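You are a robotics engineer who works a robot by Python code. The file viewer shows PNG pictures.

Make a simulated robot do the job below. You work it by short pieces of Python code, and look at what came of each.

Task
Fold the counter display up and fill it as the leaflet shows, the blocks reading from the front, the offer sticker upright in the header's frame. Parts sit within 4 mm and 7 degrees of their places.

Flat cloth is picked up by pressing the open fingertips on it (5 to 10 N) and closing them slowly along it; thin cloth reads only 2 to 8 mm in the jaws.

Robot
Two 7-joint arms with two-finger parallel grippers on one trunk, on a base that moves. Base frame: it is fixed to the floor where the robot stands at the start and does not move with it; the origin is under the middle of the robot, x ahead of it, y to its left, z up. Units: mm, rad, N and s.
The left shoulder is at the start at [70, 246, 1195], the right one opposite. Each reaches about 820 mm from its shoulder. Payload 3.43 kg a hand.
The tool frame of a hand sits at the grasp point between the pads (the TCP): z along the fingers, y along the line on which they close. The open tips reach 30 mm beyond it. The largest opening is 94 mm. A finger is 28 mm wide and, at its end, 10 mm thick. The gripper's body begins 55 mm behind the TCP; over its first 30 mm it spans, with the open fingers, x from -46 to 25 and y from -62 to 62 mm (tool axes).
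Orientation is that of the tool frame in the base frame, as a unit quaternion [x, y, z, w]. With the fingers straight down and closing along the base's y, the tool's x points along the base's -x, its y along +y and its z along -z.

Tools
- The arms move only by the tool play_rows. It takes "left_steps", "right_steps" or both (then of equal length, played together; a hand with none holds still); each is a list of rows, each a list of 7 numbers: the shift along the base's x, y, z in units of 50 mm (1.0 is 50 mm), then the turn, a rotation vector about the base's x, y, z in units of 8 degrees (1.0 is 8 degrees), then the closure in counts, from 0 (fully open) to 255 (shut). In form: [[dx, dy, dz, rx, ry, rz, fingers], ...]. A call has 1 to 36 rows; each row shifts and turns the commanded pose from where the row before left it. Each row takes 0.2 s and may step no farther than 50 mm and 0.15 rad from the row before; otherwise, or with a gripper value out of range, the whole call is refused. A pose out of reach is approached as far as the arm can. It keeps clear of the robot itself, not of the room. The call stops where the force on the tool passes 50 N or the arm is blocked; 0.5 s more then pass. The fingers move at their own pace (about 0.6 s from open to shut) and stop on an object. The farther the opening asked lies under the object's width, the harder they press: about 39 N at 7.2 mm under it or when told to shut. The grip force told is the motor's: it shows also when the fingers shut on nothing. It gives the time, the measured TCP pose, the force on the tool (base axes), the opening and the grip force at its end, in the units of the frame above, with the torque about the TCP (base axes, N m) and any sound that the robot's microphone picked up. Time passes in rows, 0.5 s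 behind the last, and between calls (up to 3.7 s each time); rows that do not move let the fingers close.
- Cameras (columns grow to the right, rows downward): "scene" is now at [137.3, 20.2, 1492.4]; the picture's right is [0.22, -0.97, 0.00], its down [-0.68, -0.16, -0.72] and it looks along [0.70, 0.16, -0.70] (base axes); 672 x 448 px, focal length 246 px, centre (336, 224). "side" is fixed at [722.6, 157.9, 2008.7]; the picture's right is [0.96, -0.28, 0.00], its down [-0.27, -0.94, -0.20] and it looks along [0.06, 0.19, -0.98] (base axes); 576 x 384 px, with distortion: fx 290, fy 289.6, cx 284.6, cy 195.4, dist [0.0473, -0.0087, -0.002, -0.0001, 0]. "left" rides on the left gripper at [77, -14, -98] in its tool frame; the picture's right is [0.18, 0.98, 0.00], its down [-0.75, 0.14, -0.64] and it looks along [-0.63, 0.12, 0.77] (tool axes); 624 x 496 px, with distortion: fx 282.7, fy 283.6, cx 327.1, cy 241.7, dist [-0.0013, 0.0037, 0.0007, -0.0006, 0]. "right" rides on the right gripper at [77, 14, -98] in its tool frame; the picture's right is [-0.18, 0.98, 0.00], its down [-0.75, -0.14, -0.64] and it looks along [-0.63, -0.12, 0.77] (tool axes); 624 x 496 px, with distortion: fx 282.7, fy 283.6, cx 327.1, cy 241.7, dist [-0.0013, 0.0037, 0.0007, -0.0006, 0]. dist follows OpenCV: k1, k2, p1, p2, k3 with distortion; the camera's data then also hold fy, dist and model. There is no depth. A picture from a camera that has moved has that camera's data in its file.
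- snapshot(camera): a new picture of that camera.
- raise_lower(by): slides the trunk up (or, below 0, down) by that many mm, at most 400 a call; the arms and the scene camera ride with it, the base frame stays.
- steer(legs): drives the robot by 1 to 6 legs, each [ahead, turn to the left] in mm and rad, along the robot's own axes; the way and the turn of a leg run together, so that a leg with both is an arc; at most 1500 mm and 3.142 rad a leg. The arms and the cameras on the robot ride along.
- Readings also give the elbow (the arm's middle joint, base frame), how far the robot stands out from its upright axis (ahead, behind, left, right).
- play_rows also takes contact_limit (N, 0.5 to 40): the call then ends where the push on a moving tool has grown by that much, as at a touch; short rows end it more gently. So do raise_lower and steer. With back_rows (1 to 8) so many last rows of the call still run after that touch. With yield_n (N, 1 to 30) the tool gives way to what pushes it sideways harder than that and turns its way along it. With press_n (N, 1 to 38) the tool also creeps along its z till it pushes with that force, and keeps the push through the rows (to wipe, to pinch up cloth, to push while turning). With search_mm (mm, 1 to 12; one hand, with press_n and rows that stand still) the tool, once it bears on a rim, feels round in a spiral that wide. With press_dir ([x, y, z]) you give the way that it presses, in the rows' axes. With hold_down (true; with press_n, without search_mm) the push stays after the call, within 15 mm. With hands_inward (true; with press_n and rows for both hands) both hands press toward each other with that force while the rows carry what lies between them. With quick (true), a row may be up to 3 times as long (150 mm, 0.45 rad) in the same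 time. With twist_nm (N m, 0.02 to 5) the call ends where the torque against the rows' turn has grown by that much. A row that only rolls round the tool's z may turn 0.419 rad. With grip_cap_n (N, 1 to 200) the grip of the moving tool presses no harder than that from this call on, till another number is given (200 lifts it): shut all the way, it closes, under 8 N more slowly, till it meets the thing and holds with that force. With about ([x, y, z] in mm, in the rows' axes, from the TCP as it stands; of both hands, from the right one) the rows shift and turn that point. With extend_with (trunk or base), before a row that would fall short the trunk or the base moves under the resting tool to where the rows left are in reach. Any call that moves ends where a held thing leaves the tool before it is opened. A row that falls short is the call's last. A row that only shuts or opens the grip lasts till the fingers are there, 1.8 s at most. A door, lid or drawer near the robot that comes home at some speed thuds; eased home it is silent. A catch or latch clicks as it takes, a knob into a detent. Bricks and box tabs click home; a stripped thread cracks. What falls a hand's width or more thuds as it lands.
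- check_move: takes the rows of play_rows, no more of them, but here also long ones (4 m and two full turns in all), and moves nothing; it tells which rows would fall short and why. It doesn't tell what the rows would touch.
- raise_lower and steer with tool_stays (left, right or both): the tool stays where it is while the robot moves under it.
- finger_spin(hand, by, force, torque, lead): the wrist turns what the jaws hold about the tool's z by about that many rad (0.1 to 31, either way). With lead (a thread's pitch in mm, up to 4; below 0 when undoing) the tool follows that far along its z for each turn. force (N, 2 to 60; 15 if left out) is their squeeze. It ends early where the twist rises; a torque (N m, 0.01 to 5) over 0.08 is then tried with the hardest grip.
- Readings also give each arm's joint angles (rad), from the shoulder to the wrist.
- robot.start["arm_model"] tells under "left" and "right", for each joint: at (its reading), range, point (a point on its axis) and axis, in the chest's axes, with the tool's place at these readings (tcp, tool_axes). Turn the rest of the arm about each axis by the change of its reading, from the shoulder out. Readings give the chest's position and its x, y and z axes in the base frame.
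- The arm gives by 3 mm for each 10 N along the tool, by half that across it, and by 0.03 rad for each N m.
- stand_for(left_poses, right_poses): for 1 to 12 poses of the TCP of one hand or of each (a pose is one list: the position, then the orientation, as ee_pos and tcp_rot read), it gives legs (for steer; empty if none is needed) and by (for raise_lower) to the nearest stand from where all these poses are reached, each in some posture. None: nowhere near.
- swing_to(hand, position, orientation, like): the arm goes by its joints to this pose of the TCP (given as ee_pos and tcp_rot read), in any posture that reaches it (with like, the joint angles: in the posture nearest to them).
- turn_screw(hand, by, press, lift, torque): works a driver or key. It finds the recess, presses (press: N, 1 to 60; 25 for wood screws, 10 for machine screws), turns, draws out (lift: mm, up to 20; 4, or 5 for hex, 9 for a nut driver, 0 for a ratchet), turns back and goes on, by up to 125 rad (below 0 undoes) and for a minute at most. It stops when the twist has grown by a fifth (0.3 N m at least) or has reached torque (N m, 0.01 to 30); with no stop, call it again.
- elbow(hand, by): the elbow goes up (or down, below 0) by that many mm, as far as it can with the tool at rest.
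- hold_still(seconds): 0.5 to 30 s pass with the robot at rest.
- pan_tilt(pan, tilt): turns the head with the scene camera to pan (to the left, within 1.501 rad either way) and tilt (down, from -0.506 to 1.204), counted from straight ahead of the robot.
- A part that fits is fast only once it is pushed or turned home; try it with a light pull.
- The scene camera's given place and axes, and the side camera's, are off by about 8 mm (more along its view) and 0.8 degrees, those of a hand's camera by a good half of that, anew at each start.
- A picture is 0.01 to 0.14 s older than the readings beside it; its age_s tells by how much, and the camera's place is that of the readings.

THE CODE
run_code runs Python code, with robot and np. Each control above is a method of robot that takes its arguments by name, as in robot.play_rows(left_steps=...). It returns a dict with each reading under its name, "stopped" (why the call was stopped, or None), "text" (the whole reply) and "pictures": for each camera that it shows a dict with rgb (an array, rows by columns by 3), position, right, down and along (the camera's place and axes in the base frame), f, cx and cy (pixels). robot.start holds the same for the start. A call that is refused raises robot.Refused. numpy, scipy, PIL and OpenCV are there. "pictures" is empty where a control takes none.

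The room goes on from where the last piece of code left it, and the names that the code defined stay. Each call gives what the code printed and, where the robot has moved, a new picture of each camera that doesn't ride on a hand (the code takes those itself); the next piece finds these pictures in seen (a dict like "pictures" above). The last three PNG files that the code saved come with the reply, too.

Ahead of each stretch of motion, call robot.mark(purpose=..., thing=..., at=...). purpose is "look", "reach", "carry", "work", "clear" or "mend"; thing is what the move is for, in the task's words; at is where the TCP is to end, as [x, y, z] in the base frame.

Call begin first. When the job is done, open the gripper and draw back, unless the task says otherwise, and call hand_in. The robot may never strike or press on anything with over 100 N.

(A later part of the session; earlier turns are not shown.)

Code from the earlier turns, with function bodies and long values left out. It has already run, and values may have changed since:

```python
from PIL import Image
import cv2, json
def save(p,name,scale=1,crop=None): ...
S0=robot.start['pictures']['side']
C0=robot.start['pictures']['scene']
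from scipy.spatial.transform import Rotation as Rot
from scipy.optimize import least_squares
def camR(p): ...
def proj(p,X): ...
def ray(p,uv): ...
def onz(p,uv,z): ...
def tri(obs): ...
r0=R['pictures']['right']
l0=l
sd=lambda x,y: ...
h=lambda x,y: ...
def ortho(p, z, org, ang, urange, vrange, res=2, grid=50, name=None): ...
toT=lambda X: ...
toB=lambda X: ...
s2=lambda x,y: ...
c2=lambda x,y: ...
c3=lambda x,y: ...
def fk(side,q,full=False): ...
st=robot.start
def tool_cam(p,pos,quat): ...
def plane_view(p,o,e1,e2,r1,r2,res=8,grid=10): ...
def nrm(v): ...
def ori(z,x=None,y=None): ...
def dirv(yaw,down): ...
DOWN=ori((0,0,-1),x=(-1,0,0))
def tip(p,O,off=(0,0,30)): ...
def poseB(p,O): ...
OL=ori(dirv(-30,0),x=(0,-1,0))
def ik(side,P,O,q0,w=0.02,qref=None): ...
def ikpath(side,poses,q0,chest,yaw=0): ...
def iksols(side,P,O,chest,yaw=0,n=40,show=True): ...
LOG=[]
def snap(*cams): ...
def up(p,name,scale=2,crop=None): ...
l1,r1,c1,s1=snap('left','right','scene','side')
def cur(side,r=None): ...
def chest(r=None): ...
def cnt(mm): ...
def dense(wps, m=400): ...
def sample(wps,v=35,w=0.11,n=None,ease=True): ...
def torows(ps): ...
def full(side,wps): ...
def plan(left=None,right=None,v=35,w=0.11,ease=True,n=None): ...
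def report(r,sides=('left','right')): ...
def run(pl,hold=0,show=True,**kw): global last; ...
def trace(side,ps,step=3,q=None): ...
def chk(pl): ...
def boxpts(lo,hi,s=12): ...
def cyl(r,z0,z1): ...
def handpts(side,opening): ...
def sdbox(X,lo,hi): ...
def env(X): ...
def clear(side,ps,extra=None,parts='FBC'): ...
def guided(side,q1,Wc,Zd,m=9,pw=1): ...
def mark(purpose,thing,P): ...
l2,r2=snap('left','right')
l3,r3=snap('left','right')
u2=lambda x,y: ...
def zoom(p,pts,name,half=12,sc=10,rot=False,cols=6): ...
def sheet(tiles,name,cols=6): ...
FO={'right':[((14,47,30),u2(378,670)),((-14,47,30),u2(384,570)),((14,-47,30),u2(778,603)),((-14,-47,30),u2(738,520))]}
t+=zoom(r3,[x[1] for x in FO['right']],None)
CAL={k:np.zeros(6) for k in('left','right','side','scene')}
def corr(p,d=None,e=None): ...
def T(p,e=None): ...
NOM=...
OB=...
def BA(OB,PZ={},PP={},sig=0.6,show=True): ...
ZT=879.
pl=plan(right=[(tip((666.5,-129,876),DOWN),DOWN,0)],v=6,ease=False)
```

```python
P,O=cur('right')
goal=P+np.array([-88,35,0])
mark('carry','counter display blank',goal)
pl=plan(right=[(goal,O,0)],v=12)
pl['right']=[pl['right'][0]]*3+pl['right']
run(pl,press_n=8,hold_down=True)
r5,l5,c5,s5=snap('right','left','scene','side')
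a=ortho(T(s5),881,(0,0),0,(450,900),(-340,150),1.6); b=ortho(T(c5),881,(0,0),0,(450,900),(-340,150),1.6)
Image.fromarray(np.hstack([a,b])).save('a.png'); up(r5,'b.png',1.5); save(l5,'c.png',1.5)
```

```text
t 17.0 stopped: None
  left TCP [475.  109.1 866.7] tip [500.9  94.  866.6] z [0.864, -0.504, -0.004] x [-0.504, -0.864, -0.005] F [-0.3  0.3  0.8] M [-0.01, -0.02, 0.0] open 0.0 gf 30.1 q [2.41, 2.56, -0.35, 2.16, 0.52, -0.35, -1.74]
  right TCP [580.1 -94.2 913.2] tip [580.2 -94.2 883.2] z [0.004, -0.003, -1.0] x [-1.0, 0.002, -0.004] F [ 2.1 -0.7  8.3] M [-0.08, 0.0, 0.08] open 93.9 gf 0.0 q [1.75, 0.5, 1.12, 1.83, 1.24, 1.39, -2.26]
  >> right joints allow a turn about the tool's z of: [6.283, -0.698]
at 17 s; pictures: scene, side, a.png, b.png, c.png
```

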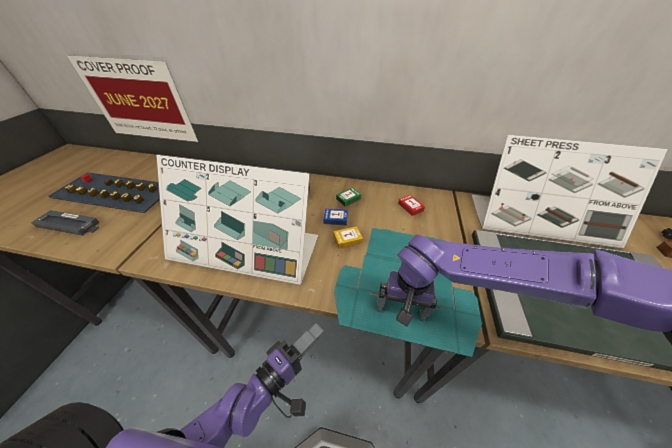

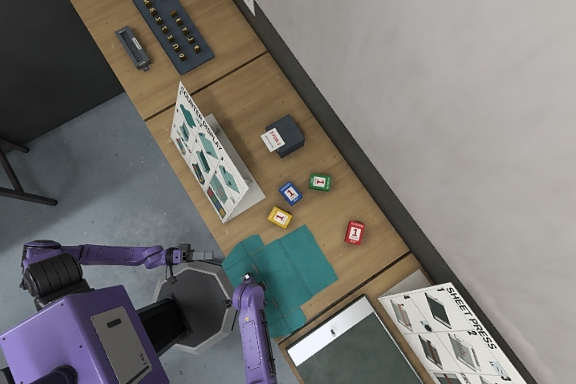

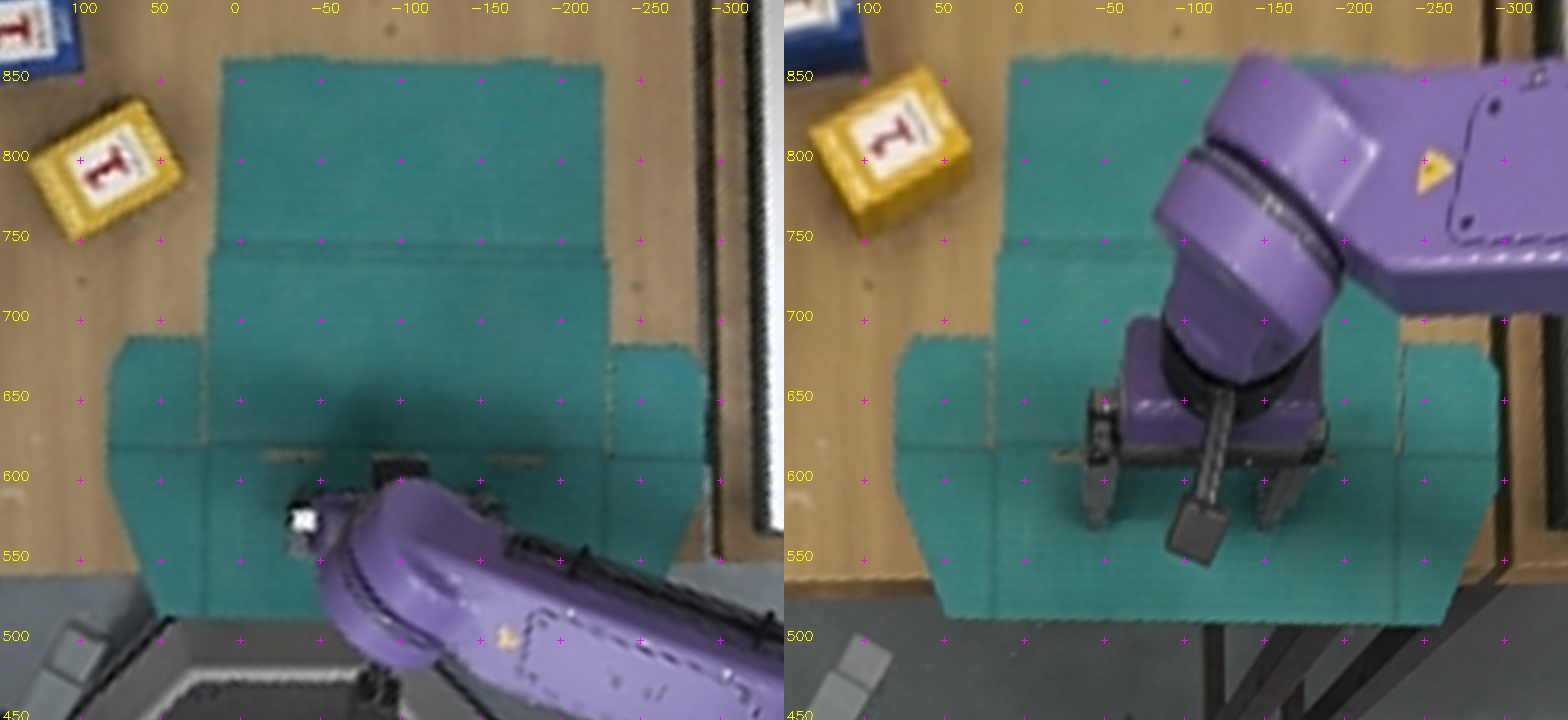

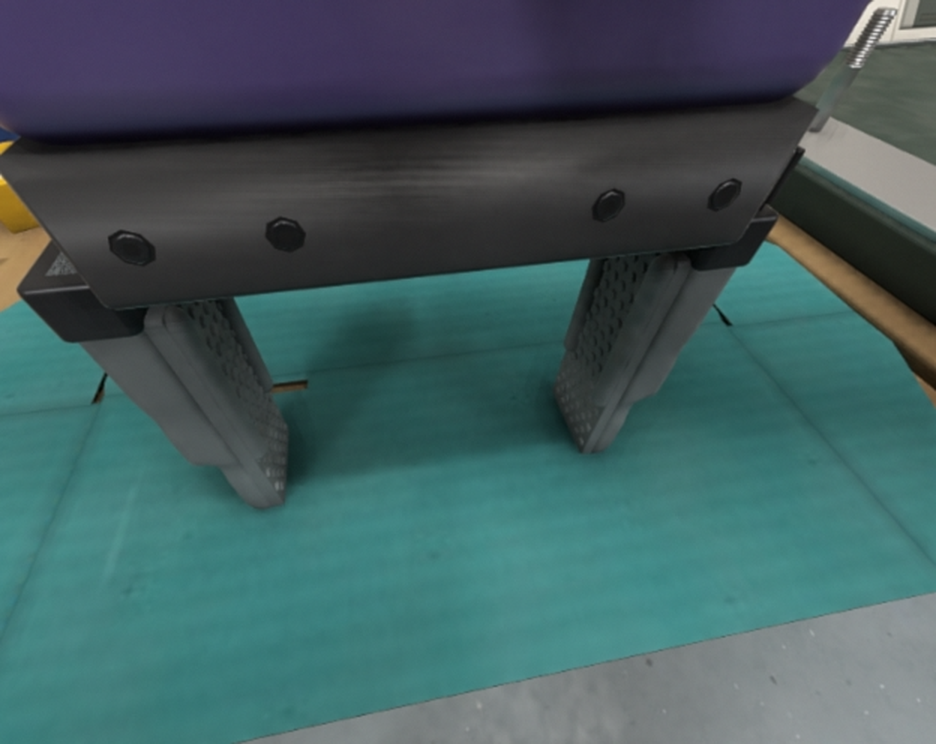

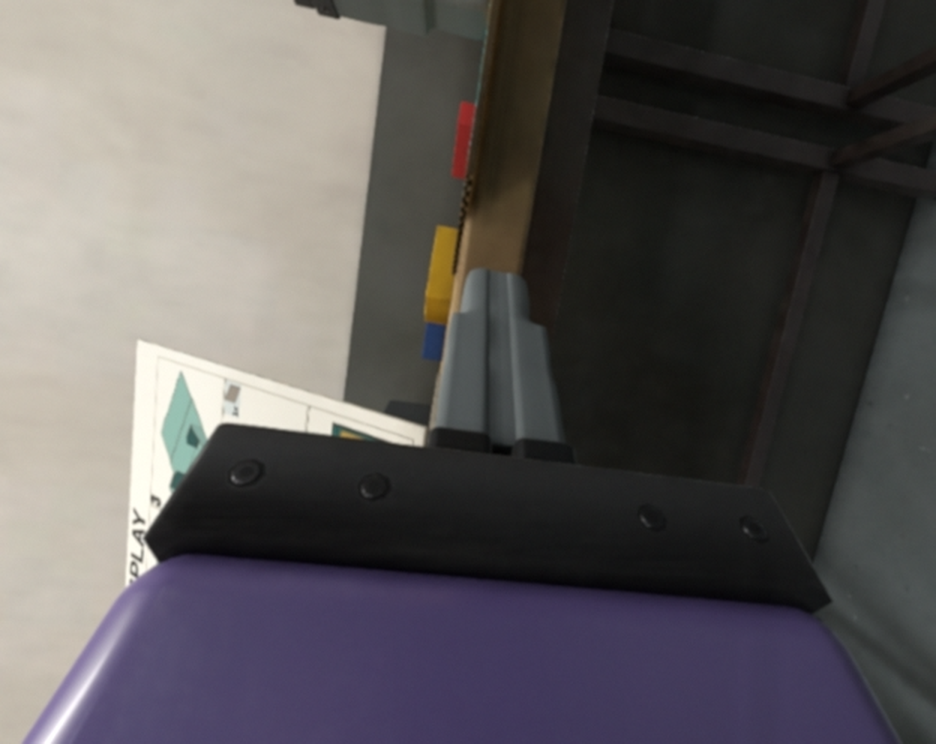

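```python
P,O=cur('right')
goal=P+np.array([-20,8,0])
mark('carry','counter display blank',goal)
run(plan(right=[(goal,O,0)],v=7),press_n=10,hold_down=True)
r5,l5,c5,s5=snap('right','left','scene','side')
a=ortho(T(s5),881,(0,0),0,(450,900),(-340,150),1.6); b=ortho(T(c5),881,(0,0),0,(450,900),(-340,150),1.6)
Image.fromarray(np.hstack([a,b])).save('a.png'); ortho(T(r5),881,(0,0),0,(470,660),(-300,110),3.5,10,'b.png'); save(l5,'c.png',4,(230,0,400,260))
```

```text
t 18.4 stopped: None
  left TCP [474.9 109.1 866.8] tip [500.8  93.9 866.7] z [0.864, -0.504, -0.004] x [-0.504, -0.864, -0.005] F [-0.9  0.2 -0.2] M [-0.01, -0.02, -0.03] open 0.0 gf 30.2 q [2.41, 2.56, -0.35, 2.16, 0.52, -0.35, -1.74]
  right TCP [561.5 -86.8 913.3] tip [561.6 -86.8 883.3] z [0.004, -0.001, -1.0] x [-1.0, 0.004, -0.004] F [ 3.4 -1.6 10.3] M [-0.1, -0.05, 0.03] open 93.9 gf 0.0 q [1.75, 0.5, 1.12, 1.88, 1.22, 1.39, -2.19]
  >> right joints allow a turn about the tool's z of: [6.283, -0.873]
at 18 s; pictures: scene, side, a.png, b.png, c.png
```

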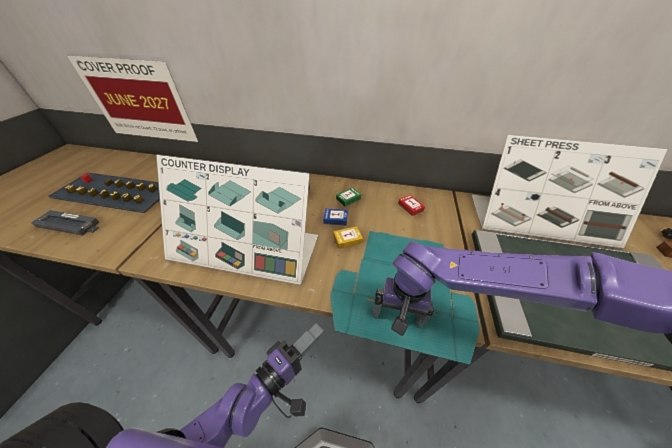

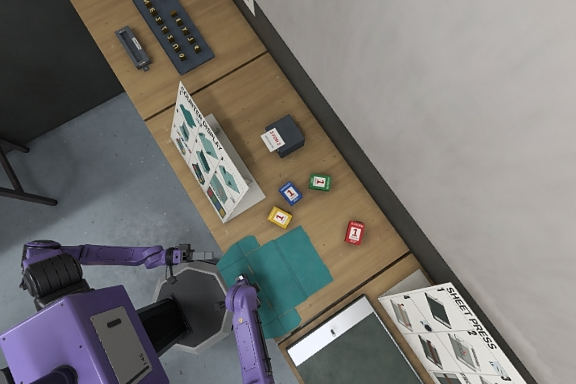

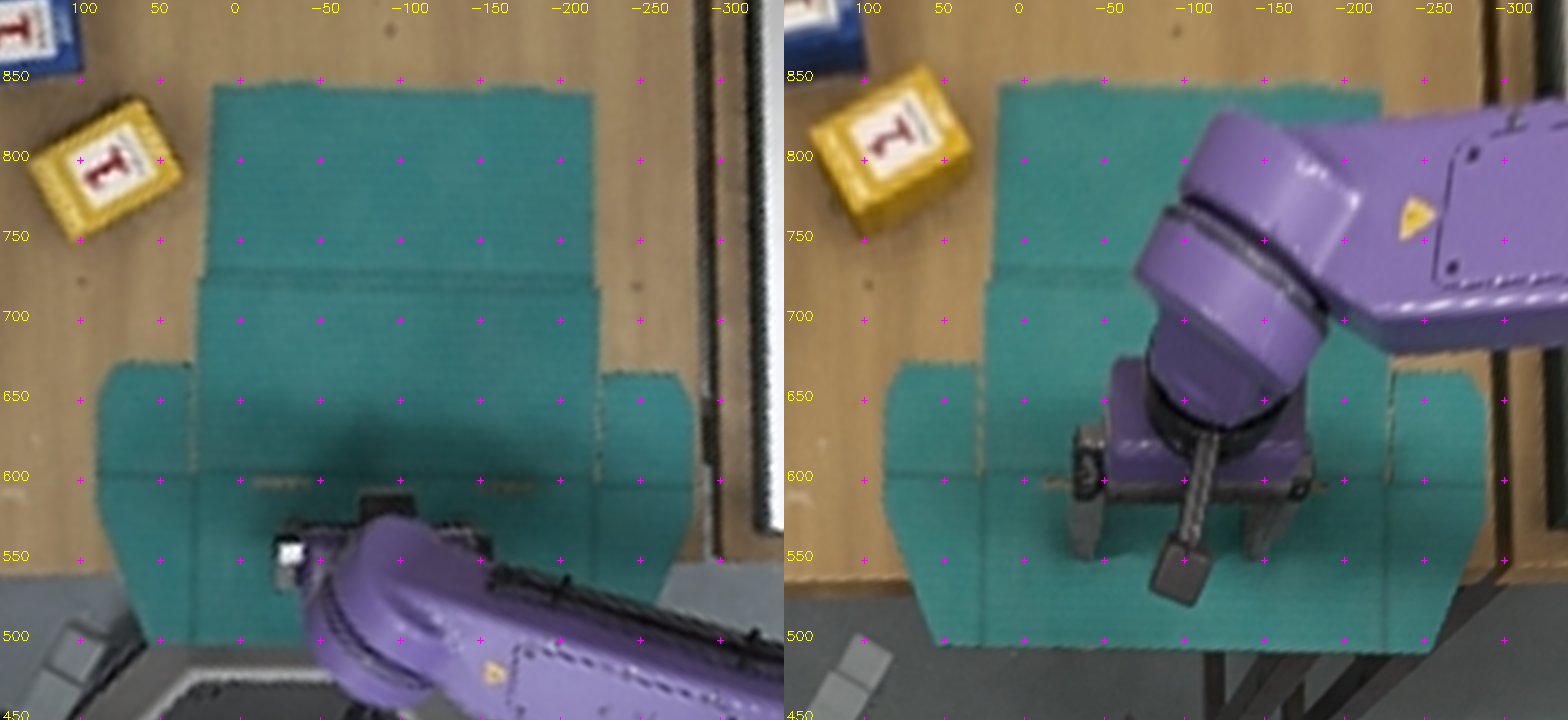

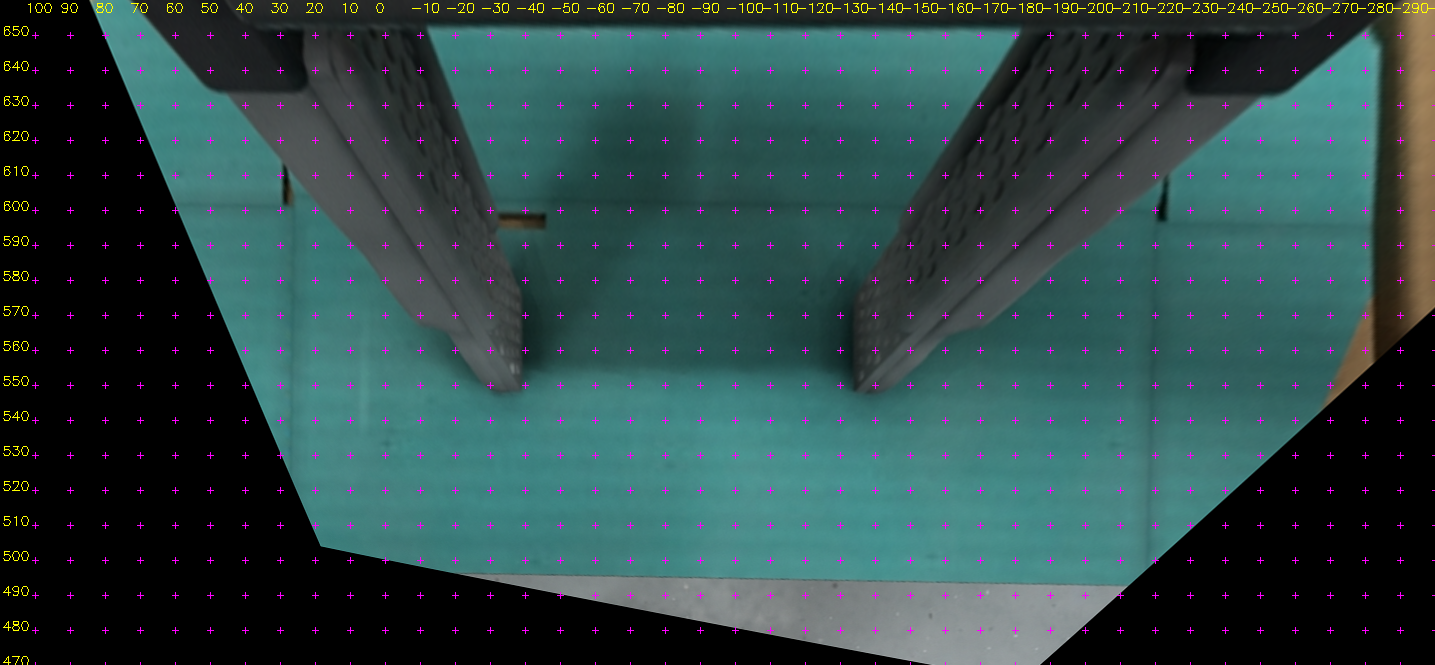

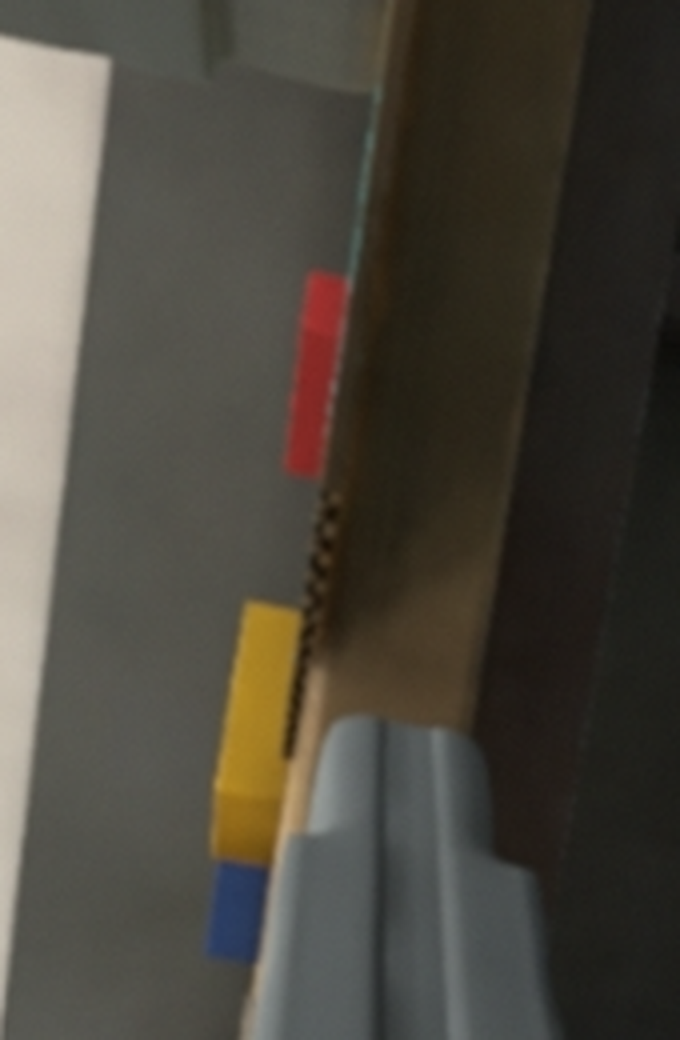

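```python
def Rz(d): return Rot.from_euler('z',d,degrees=True).as_matrix()
DO=np.array([494.7,-95.5,880.]); DR=Rz(-1.0)
D=lambda *p:DO+DR@np.array(p,float)
iD=lambda X:(np.array(X,float)-DO)@DR
W2=122.5; DEP=106.
TIP=np.array([[x,y,z] for x in(-14,14) for y,z in((-9.5,25),(9.5,25),(-7,30),(7,30))],float)
def touch(O,H,e,n,a,rho,s,gap=1.0):
    # TCP such that the shut fingertips bear on a flap (hinge point H, along e, moving toward n, hinge axis a); tip centre at rho along e and s along a
    c=O@np.array([0,0,30.]); m=((TIP@O.T-c)@n).max()
    return H+a*s+e*rho-n*(m+gap)-c
def sidepose(O,sg,th,rho,s):
    t=np.radians(th); return touch(O,D(0,sg*W2,0),DR@np.array([0,sg*np.cos(t),np.sin(t)]),DR@np.array([0,-sg*np.sin(t),np.cos(t)]),DR[:,0],rho,s)
wl=[(sidepose(OL,1,-6,41,30),OL)]+[(sidepose(OL,1,th,rho,s),OL) for th,rho,s in[(10,39,31),(30,36,31),(50,33,32),(70,32,40),(90,31,48),(105,29,50)]]
pl=plan(left=wl,v=9)
chk(pl); clear('left',pl['left'])
for p,o in wl: print(iD(p+30*o[:,2]))
```

```text
14 rows: every row is in reach
left clearance {('F', 'table'): (5.8, 7), ('B', 'table'): (44.2, 14)}
[ 30.  162.  -16.2]
[ 31.  163.   -5.1]
[ 31.  160.7   5.8]
[ 32.  155.1  15.7]
[ 40.  147.4  25. ]
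[ 48.  135.7  31. ]
[ 50.  129.1  31.8]
at 18 s; pictures: scene, side
```

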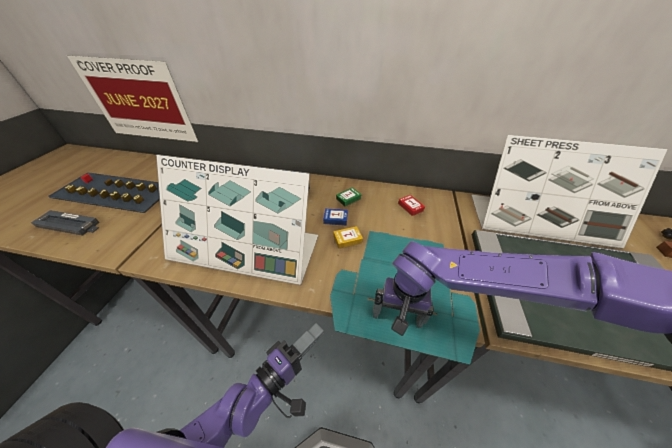

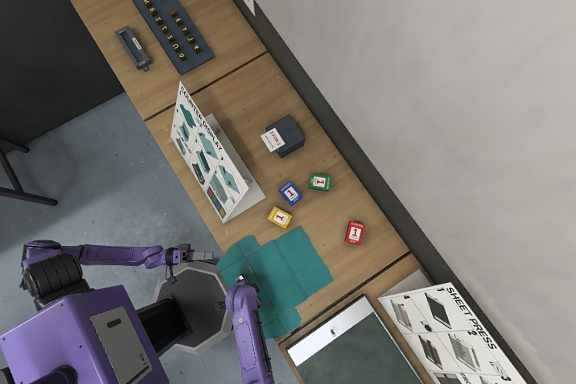

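```python
mark('work','left side flap of the display',wl[-1][0])
run(pl,hold=2,contact_limit=10)
def look(name='a.png',cams=('left','right','scene','side')):
    ps=dict(zip(cams,snap(*cams) if len(cams)>1 else [snap(*cams)]))
    return ps
def crop_at(p,X,half,sc):
    uv=proj(T(p),X)[0]; M=np.array([[1/sc,0,uv[0]-half-0.5+0.5/sc],[0,1/sc,uv[1]-half-0.5+0.5/sc]])
    return cv2.warpAffine(p['rgb'],M,(int(2*half*sc),int(2*half*sc)),flags=cv2.INTER_CUBIC|cv2.WARP_INVERSE_MAP)
def model(sl=0,sr=0,el=0,er=0,b=0,s1=0,s2=0):
    # outlines of the panels in the display frame; angles in degrees
    out=[np.array([[0,W2,0],[DEP,W2,0],[DEP,-W2,0],[0,-W2,0]],float)]
    for sg,a,e_ in((1,sl,el),(-1,sr,er)):
        a=np.radians(a);e_=np.radians(e_); e=np.array([0,sg*np.cos(a),np.sin(a)]); n=np.array([0,-sg*np.sin(a),np.cos(a)]); H=np.array([0,sg*W2,0]); ux=np.array([1,0,0.])
        out.append(np.array([H+ux*u+e*r_ for u,r_ in[(0,0),(0,28),(85,62),(DEP-2,62),(DEP-2,0)]]))
        d=ux*np.cos(e_)+n*np.sin(e_); H2=H+ux*(DEP-2)
        out.append(np.array([H2+d*u+e*r_ for u,r_ in[(0,3),(0,62),(52,62),(69,51),(69,3)]]))
    H=np.array([DEP,0,0.]); t=0
    for a,ln,w in((b,116,W2+1.5),(s1,9,W2-1),(s2,114,W2-3.5)):
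        t+=np.radians(a); H2=H+ln*np.array([np.cos(t),0,np.sin(t)]); vy=np.array([0,w,0]); out.append(np.array([H+vy,H2+vy,H2-vy,H-vy])); H=H2
    return [DO+o@DR.T for o in out]
def overlay(p,polys,sc=2,crop=None,col=(255,0,255),rot=0):
    x0,y0,x1,y1=crop or (0,0,p['rgb'].shape[1],p['rgb'].shape[0])
    im=np.array(Image.fromarray(p['rgb']).crop((x0,y0,x1,y1)).resize((int((x1-x0)*sc),int((y1-y0)*sc)),Image.BICUBIC)); c=T(p)
    for o in polys:
        o=np.array(o,float); pts=np.vstack([np.linspace(o[i],o[(i+1)%len(o)],max(2,int(np.linalg.norm(o[i]-o[(i+1)%len(o)])/4))) for i in range(len(o))])
        pts=pts[((pts-c['position'])@c['along'])>15]
        if len(pts)==0: continue
        for q in (proj(c,pts)-[x0,y0])*sc:
            if np.abs(q).max()<5000: cv2.circle(im,(int(q[0]),int(q[1])),1,col,-1)
    return np.ascontiguousarray(np.rot90(im,rot))
def sv(im,name): Image.fromarray(im).save(name)
ps=look(); m=model(sl=105)
sv(overlay(ps['left'],m,2,rot=-1),'a.png'); sv(overlay(ps['right'],m,2,rot=2),'b.png'); sv(overlay(ps['scene'],m,6,(310,220,490,370)),'c.png')
```

```text
t 23.5 stopped: None
  left TCP [521.8  50.5 911.8] tip [547.8  35.6 912. ] z [0.868, -0.496, 0.006] x [-0.496, -0.868, 0.001] F [-2.   3.  -0.7] M [0.08, 0.05, 0.0] open 0.0 gf 30.6 q [2.72, 2.55, -0.59, 2.21, 1.65, -0.31, -2.86]
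  right TCP [560.2 -85.6 912.5] tip [560.3 -85.6 882.5] z [0.004, 0.001, -1.0] x [-1.0, 0.006, -0.004] F [ 3.8 -2.1 10.4] M [-0.03, -0.03, -0.02] open 93.9 gf 0.0 q [1.75, 0.5, 1.12, 1.89, 1.22, 1.39, -2.19]
  >> left_mean force: [-2.67, 3.29, -0.62]
  >> right_mean force: [3.19, -1.53, 10.78]
  >> left joints allow a turn about the tool's z of: [0.175, -5.76]
at 24 s; pictures: scene, side, a.png, b.png, c.png
```

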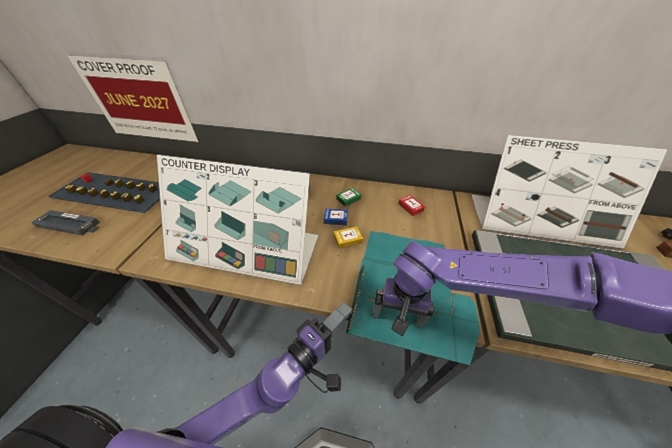

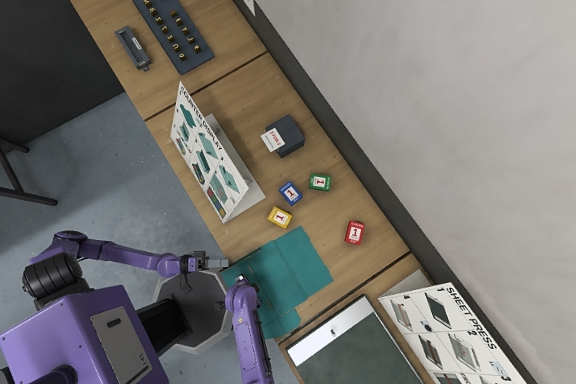

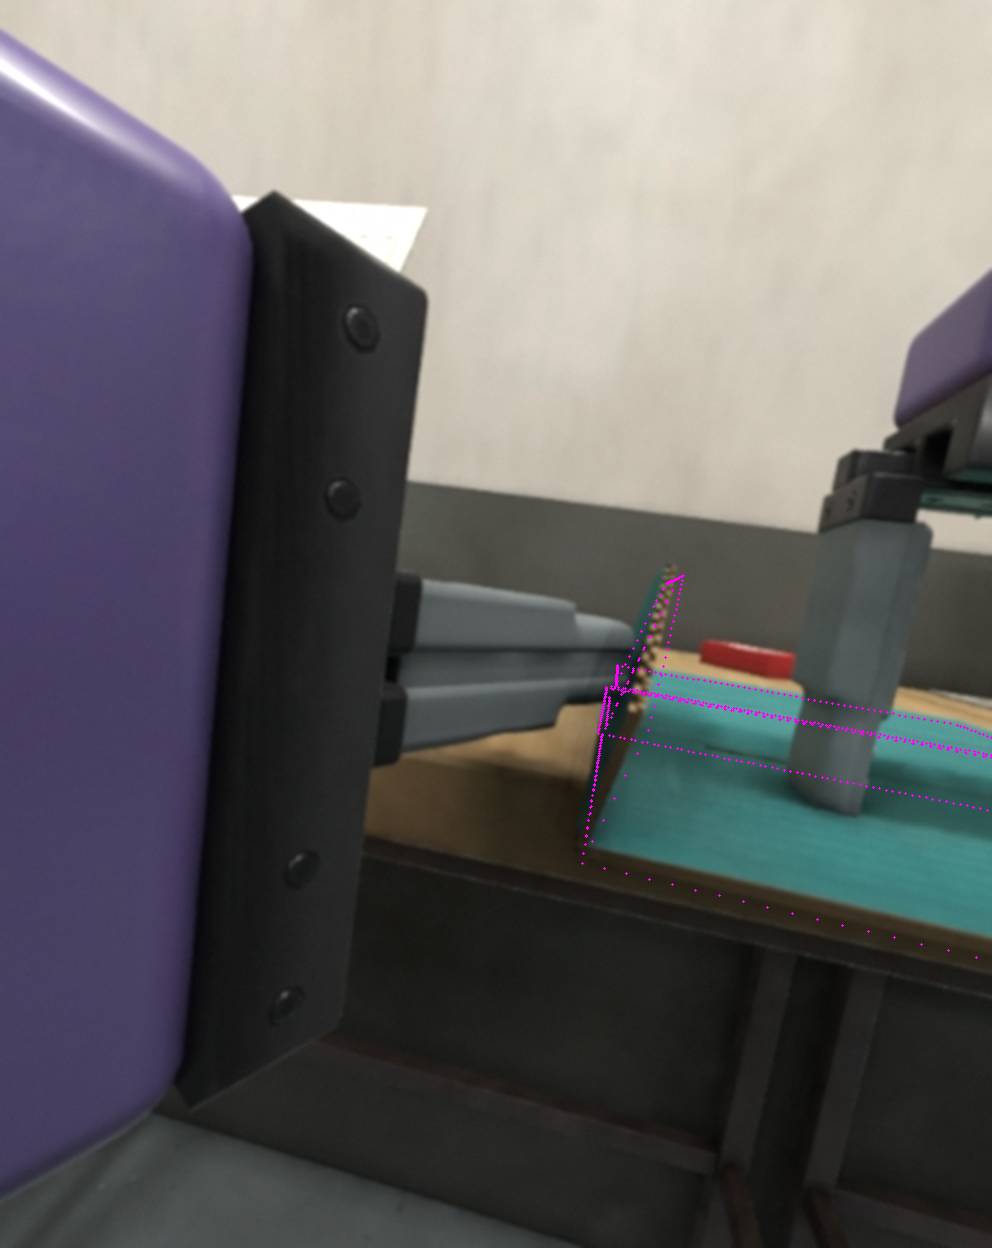

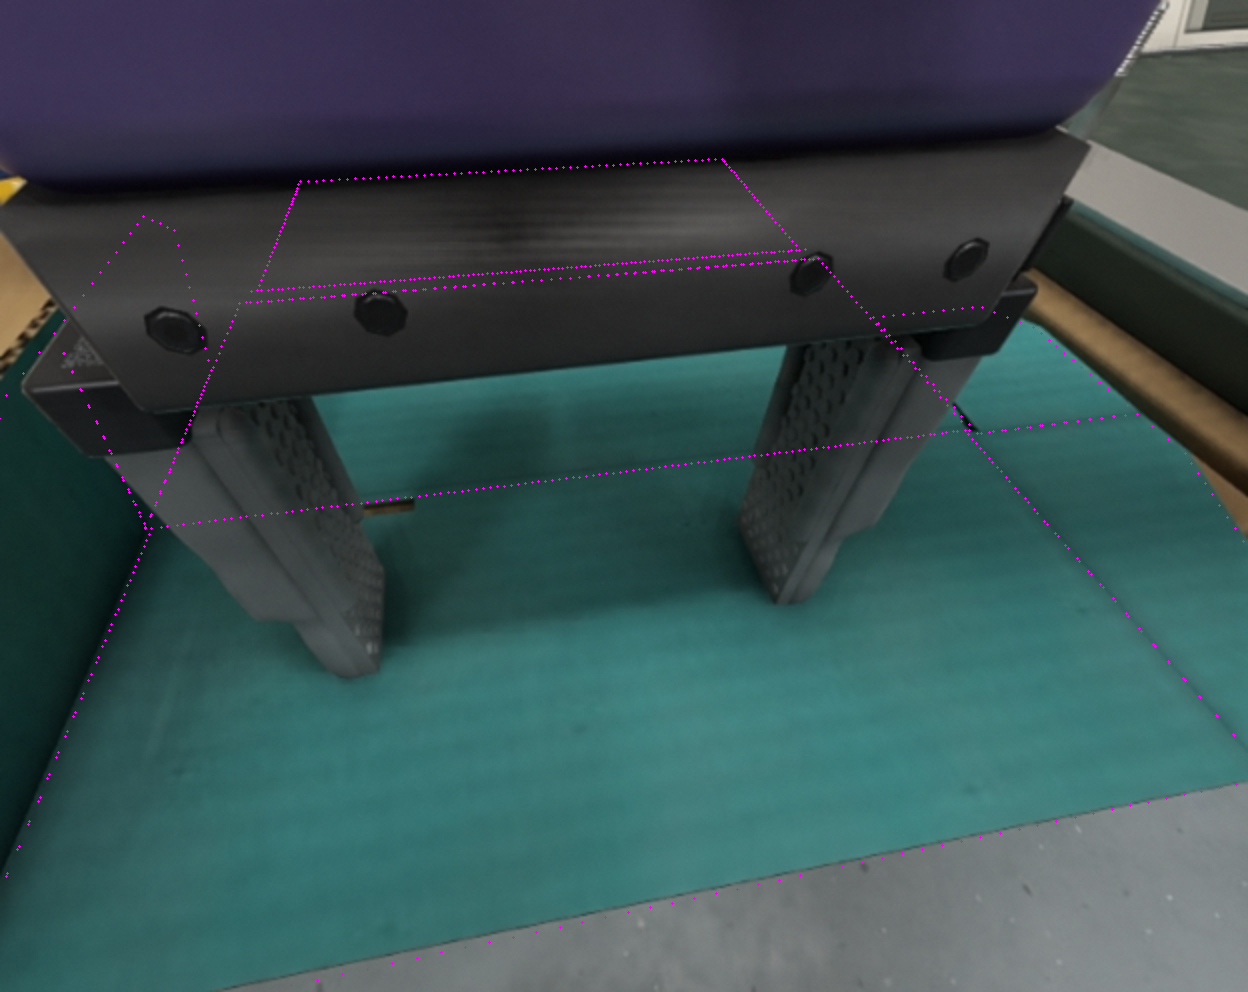

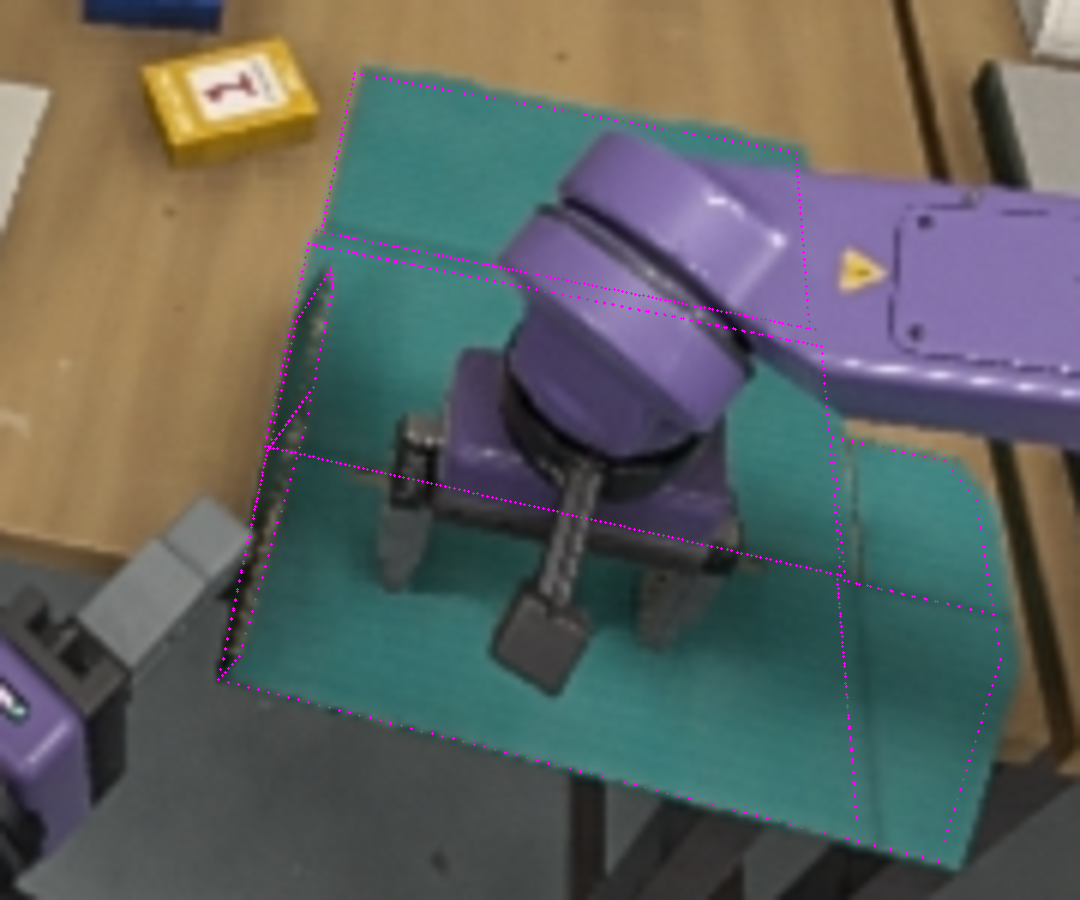

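```python
P,O=cur('left')
g=P+np.array([-5,14,0])
pl=plan(left=[(g,OL)],v=8); chk(pl)
mark('clear','left side flap of the display',g)
run(pl)
ps=look(); 
def front_view(p,u=0,r1=(-170,170),r2=(-20,90),res=4,grid=10): return plane_view(T(p),D(u,0,0),-DR[:,1],(0,0,1),r1,r2,res,grid)
sv(front_view(ps['left'],0,(-160,-80),(-10,50),12),'a.png'); sv(overlay(ps['left'],model(sl=85),5,(220,80,400,280),rot=-1),'b.png'); sv(overlay(ps['scene'],model(sl=85),6,(310,220,490,370)),'c.png')
```

```text
2 rows: every row is in reach
t 24.5 stopped: None
  left TCP [517.1  65.4 913.1] tip [543.   50.4 912.9] z [0.865, -0.501, -0.008] x [-0.501, -0.865, -0.001] F [-0.1  1.4 -0.9] M [0.04, 0.02, 0.07] open 0.0 gf 30.8 q [2.72, 2.46, -0.6, 2.24, 1.67, -0.36, -2.8]
  right TCP [560.  -85.7 912.5] tip [560.  -85.7 882.5] z [0.002, -0.0, -1.0] x [-1.0, 0.004, -0.002] F [ 1.6 -0.6 10.7] M [-0.02, -0.05, 0.0] open 93.9 gf 0.0 q [1.75, 0.5, 1.12, 1.89, 1.22, 1.39, -2.19]
  >> left joints allow a turn about the tool's z of: [0.349, -5.76]
at 24 s; pictures: scene, side, a.png, b.png, c.png
```

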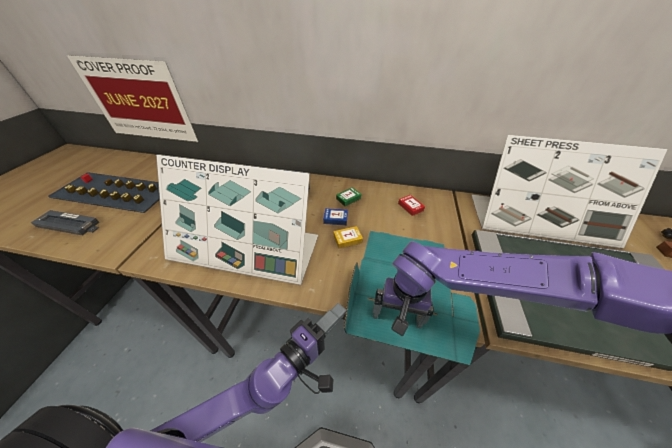

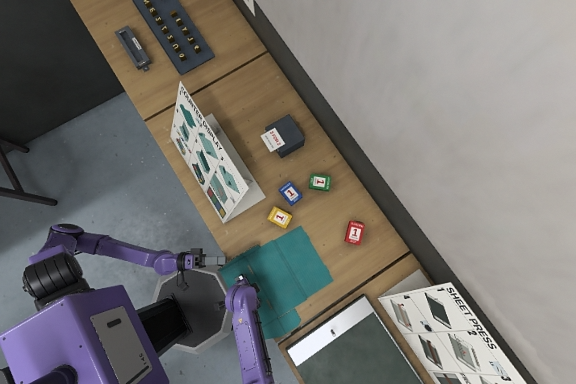

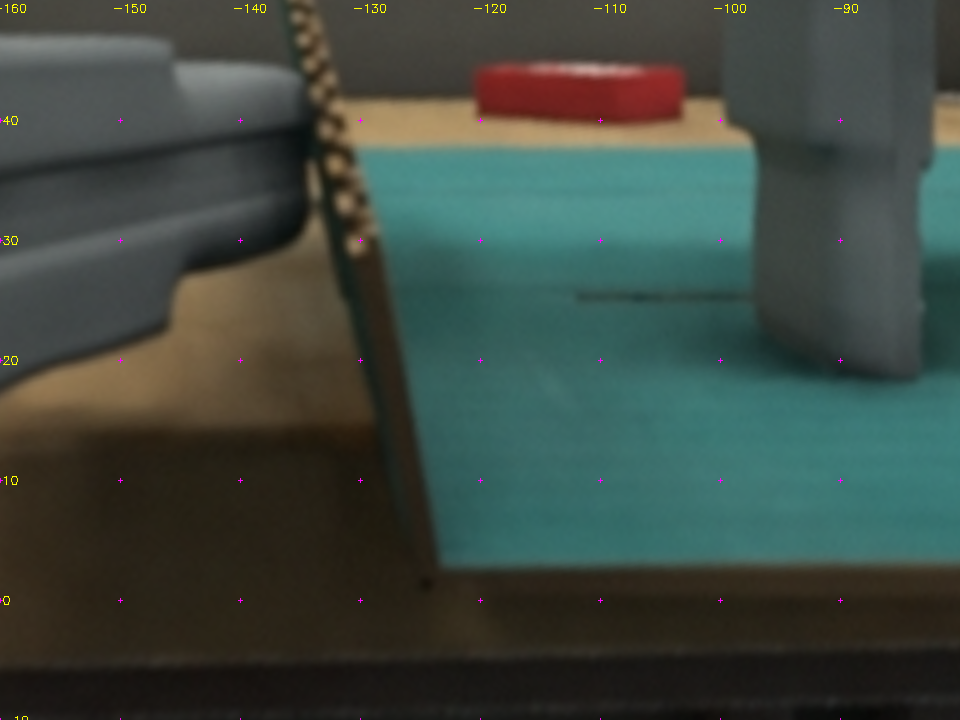

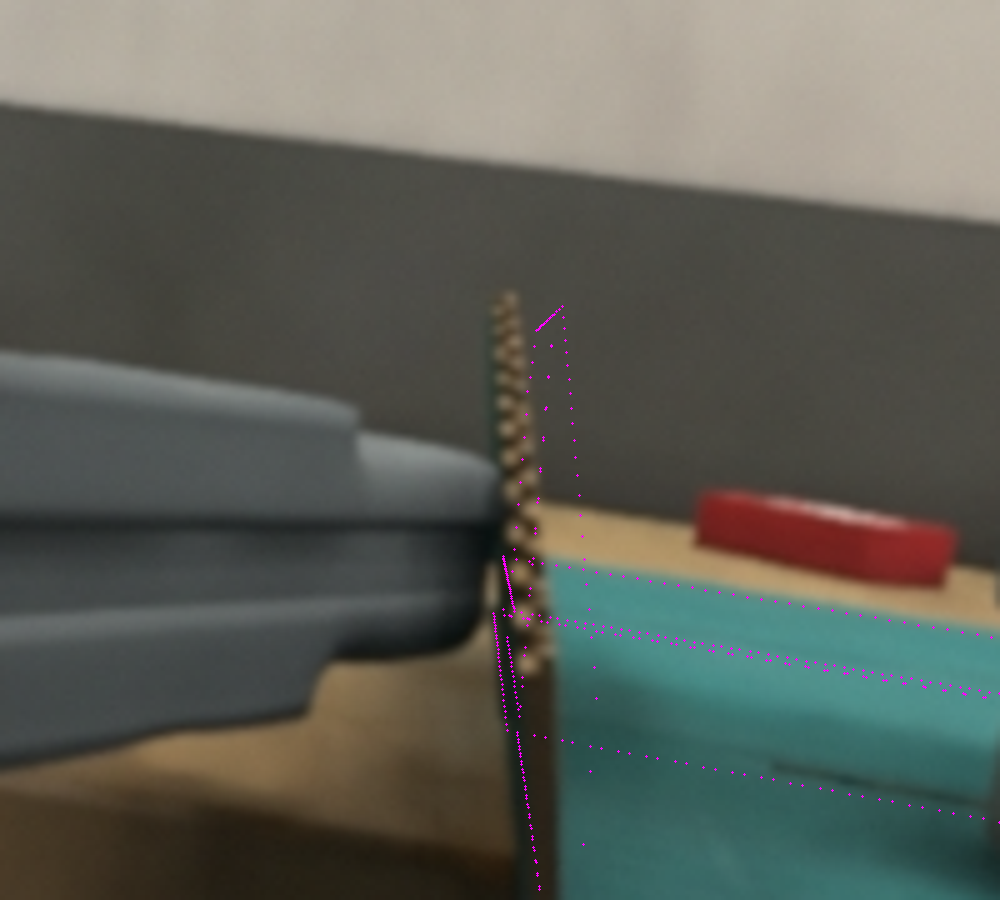

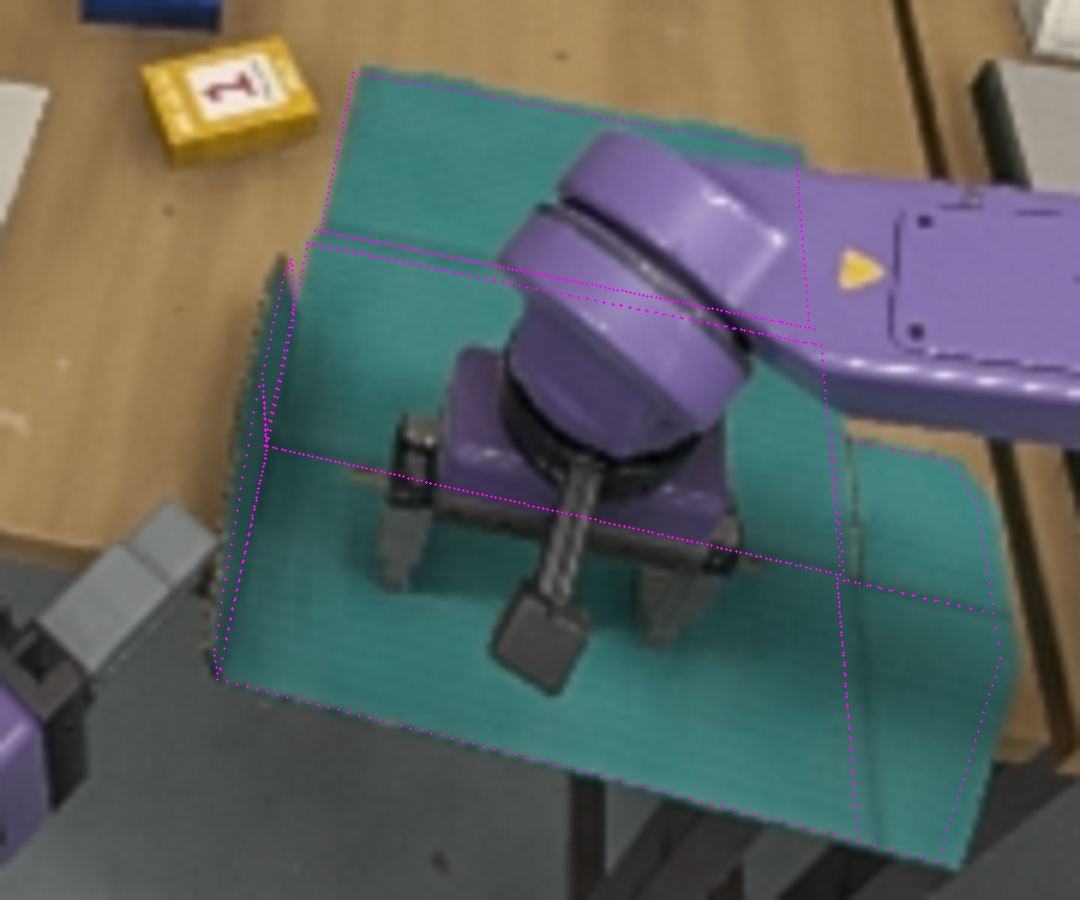

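```python
last=robot.hold_still(seconds=1.0); report(last)
sv(front_view([p for p in LOG if p['name']=='left'][-2],0,(-160,-80),(-10,50),12),'a.png')
```

```text
t 25.5 stopped: None
  left TCP [516.9  65.1 913.1] tip [542.9  50.1 912.9] z [0.865, -0.501, -0.008] x [-0.501, -0.865, -0.001] F [1.1 0.6 0.5] M [-0.02, 0.01, 0.06] open 0.0 gf 30.0 q [2.72, 2.46, -0.6, 2.24, 1.67, -0.36, -2.8]
  right TCP [559.9 -85.6 912.5] tip [559.9 -85.6 882.5] z [0.002, -0.0, -1.0] x [-1.0, 0.002, -0.002] F [ 1.3 -0.8 10.1] M [-0.06, -0.06, 0.04] open 93.9 gf 0.0 q [1.75, 0.5, 1.12, 1.89, 1.22, 1.39, -2.2]
  >> left_mean force: [0.63, 1.17, -0.75]
  >> right_mean force: [2.06, -0.76, 10.68]
at 25 s; pictures: scene, side, a.png
```

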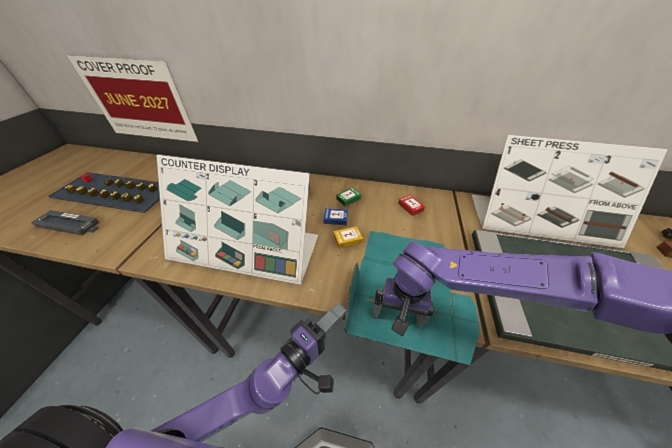

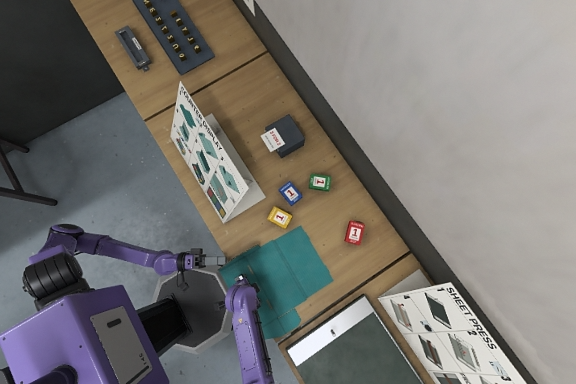

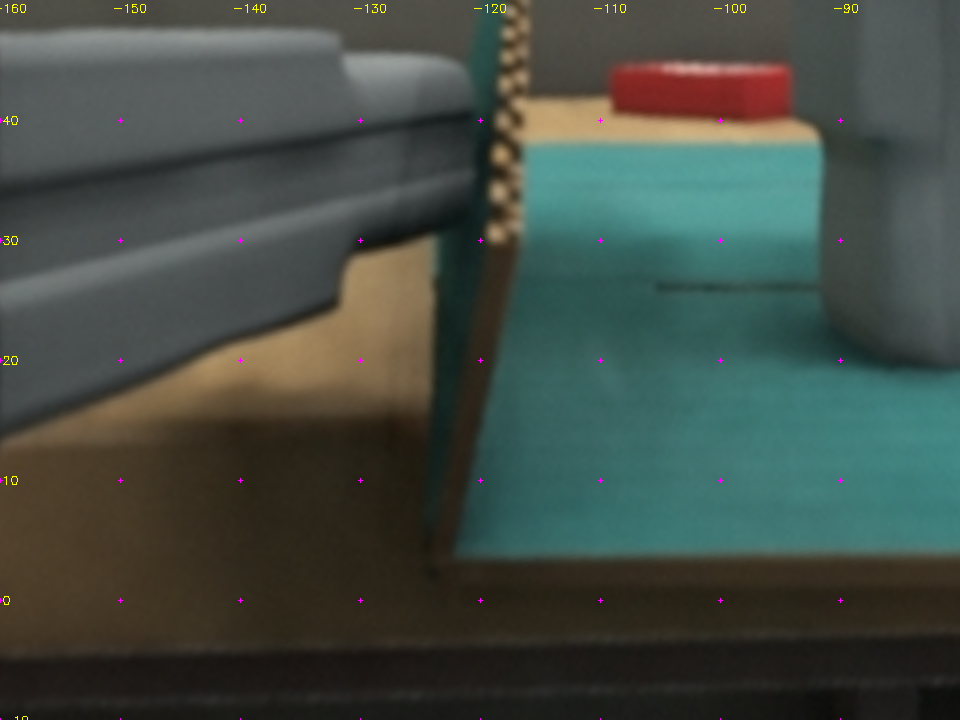

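```python
wl=[(sidepose(OL,1,th,rho,s),OL) for th,rho,s in[(100,31,50),(115,33,51),(132,34,52)]]
pl=plan(left=wl,v=9); chk(pl)
for p,o in wl: print(iD(p+30*o[:,2]))
Pp=tip(D(24,55,0),OL)
chk(plan(left=[(tip(D(-20,130,20),OL),OL),(tip(D(-15,75,0),OL),OL),(Pp,OL)],v=20))
a=ortho(T(r2),881,(0,0),0,(670,900),(-270,10),4,10);sv(a,'a.png')
a=ortho(T(r3),881,(0,0),0,(665,705),(-270,-160),12,5);b=ortho(T(r3),881,(0,0),0,(665,705),(-100,10),12,5);sv(np.vstack([a,b]),'b.png')
```

```text
6 rows: every row is in reach
[ 50.  131.2  33. ]
[ 51.  122.2  36.3]
[ 52.  110.7  35.2]
11 rows: left hand would fall short: row 10, 11 (row 10: joint 1, 2 at its end (1 is at the shoulder); short by 7.0 mm and 0.0 rad; another posture of the arm reaches the last pose; with extend_with the robot looks for a place from which the rows are in reach)
at 25 s; pictures: scene, side, a.png, b.png
```

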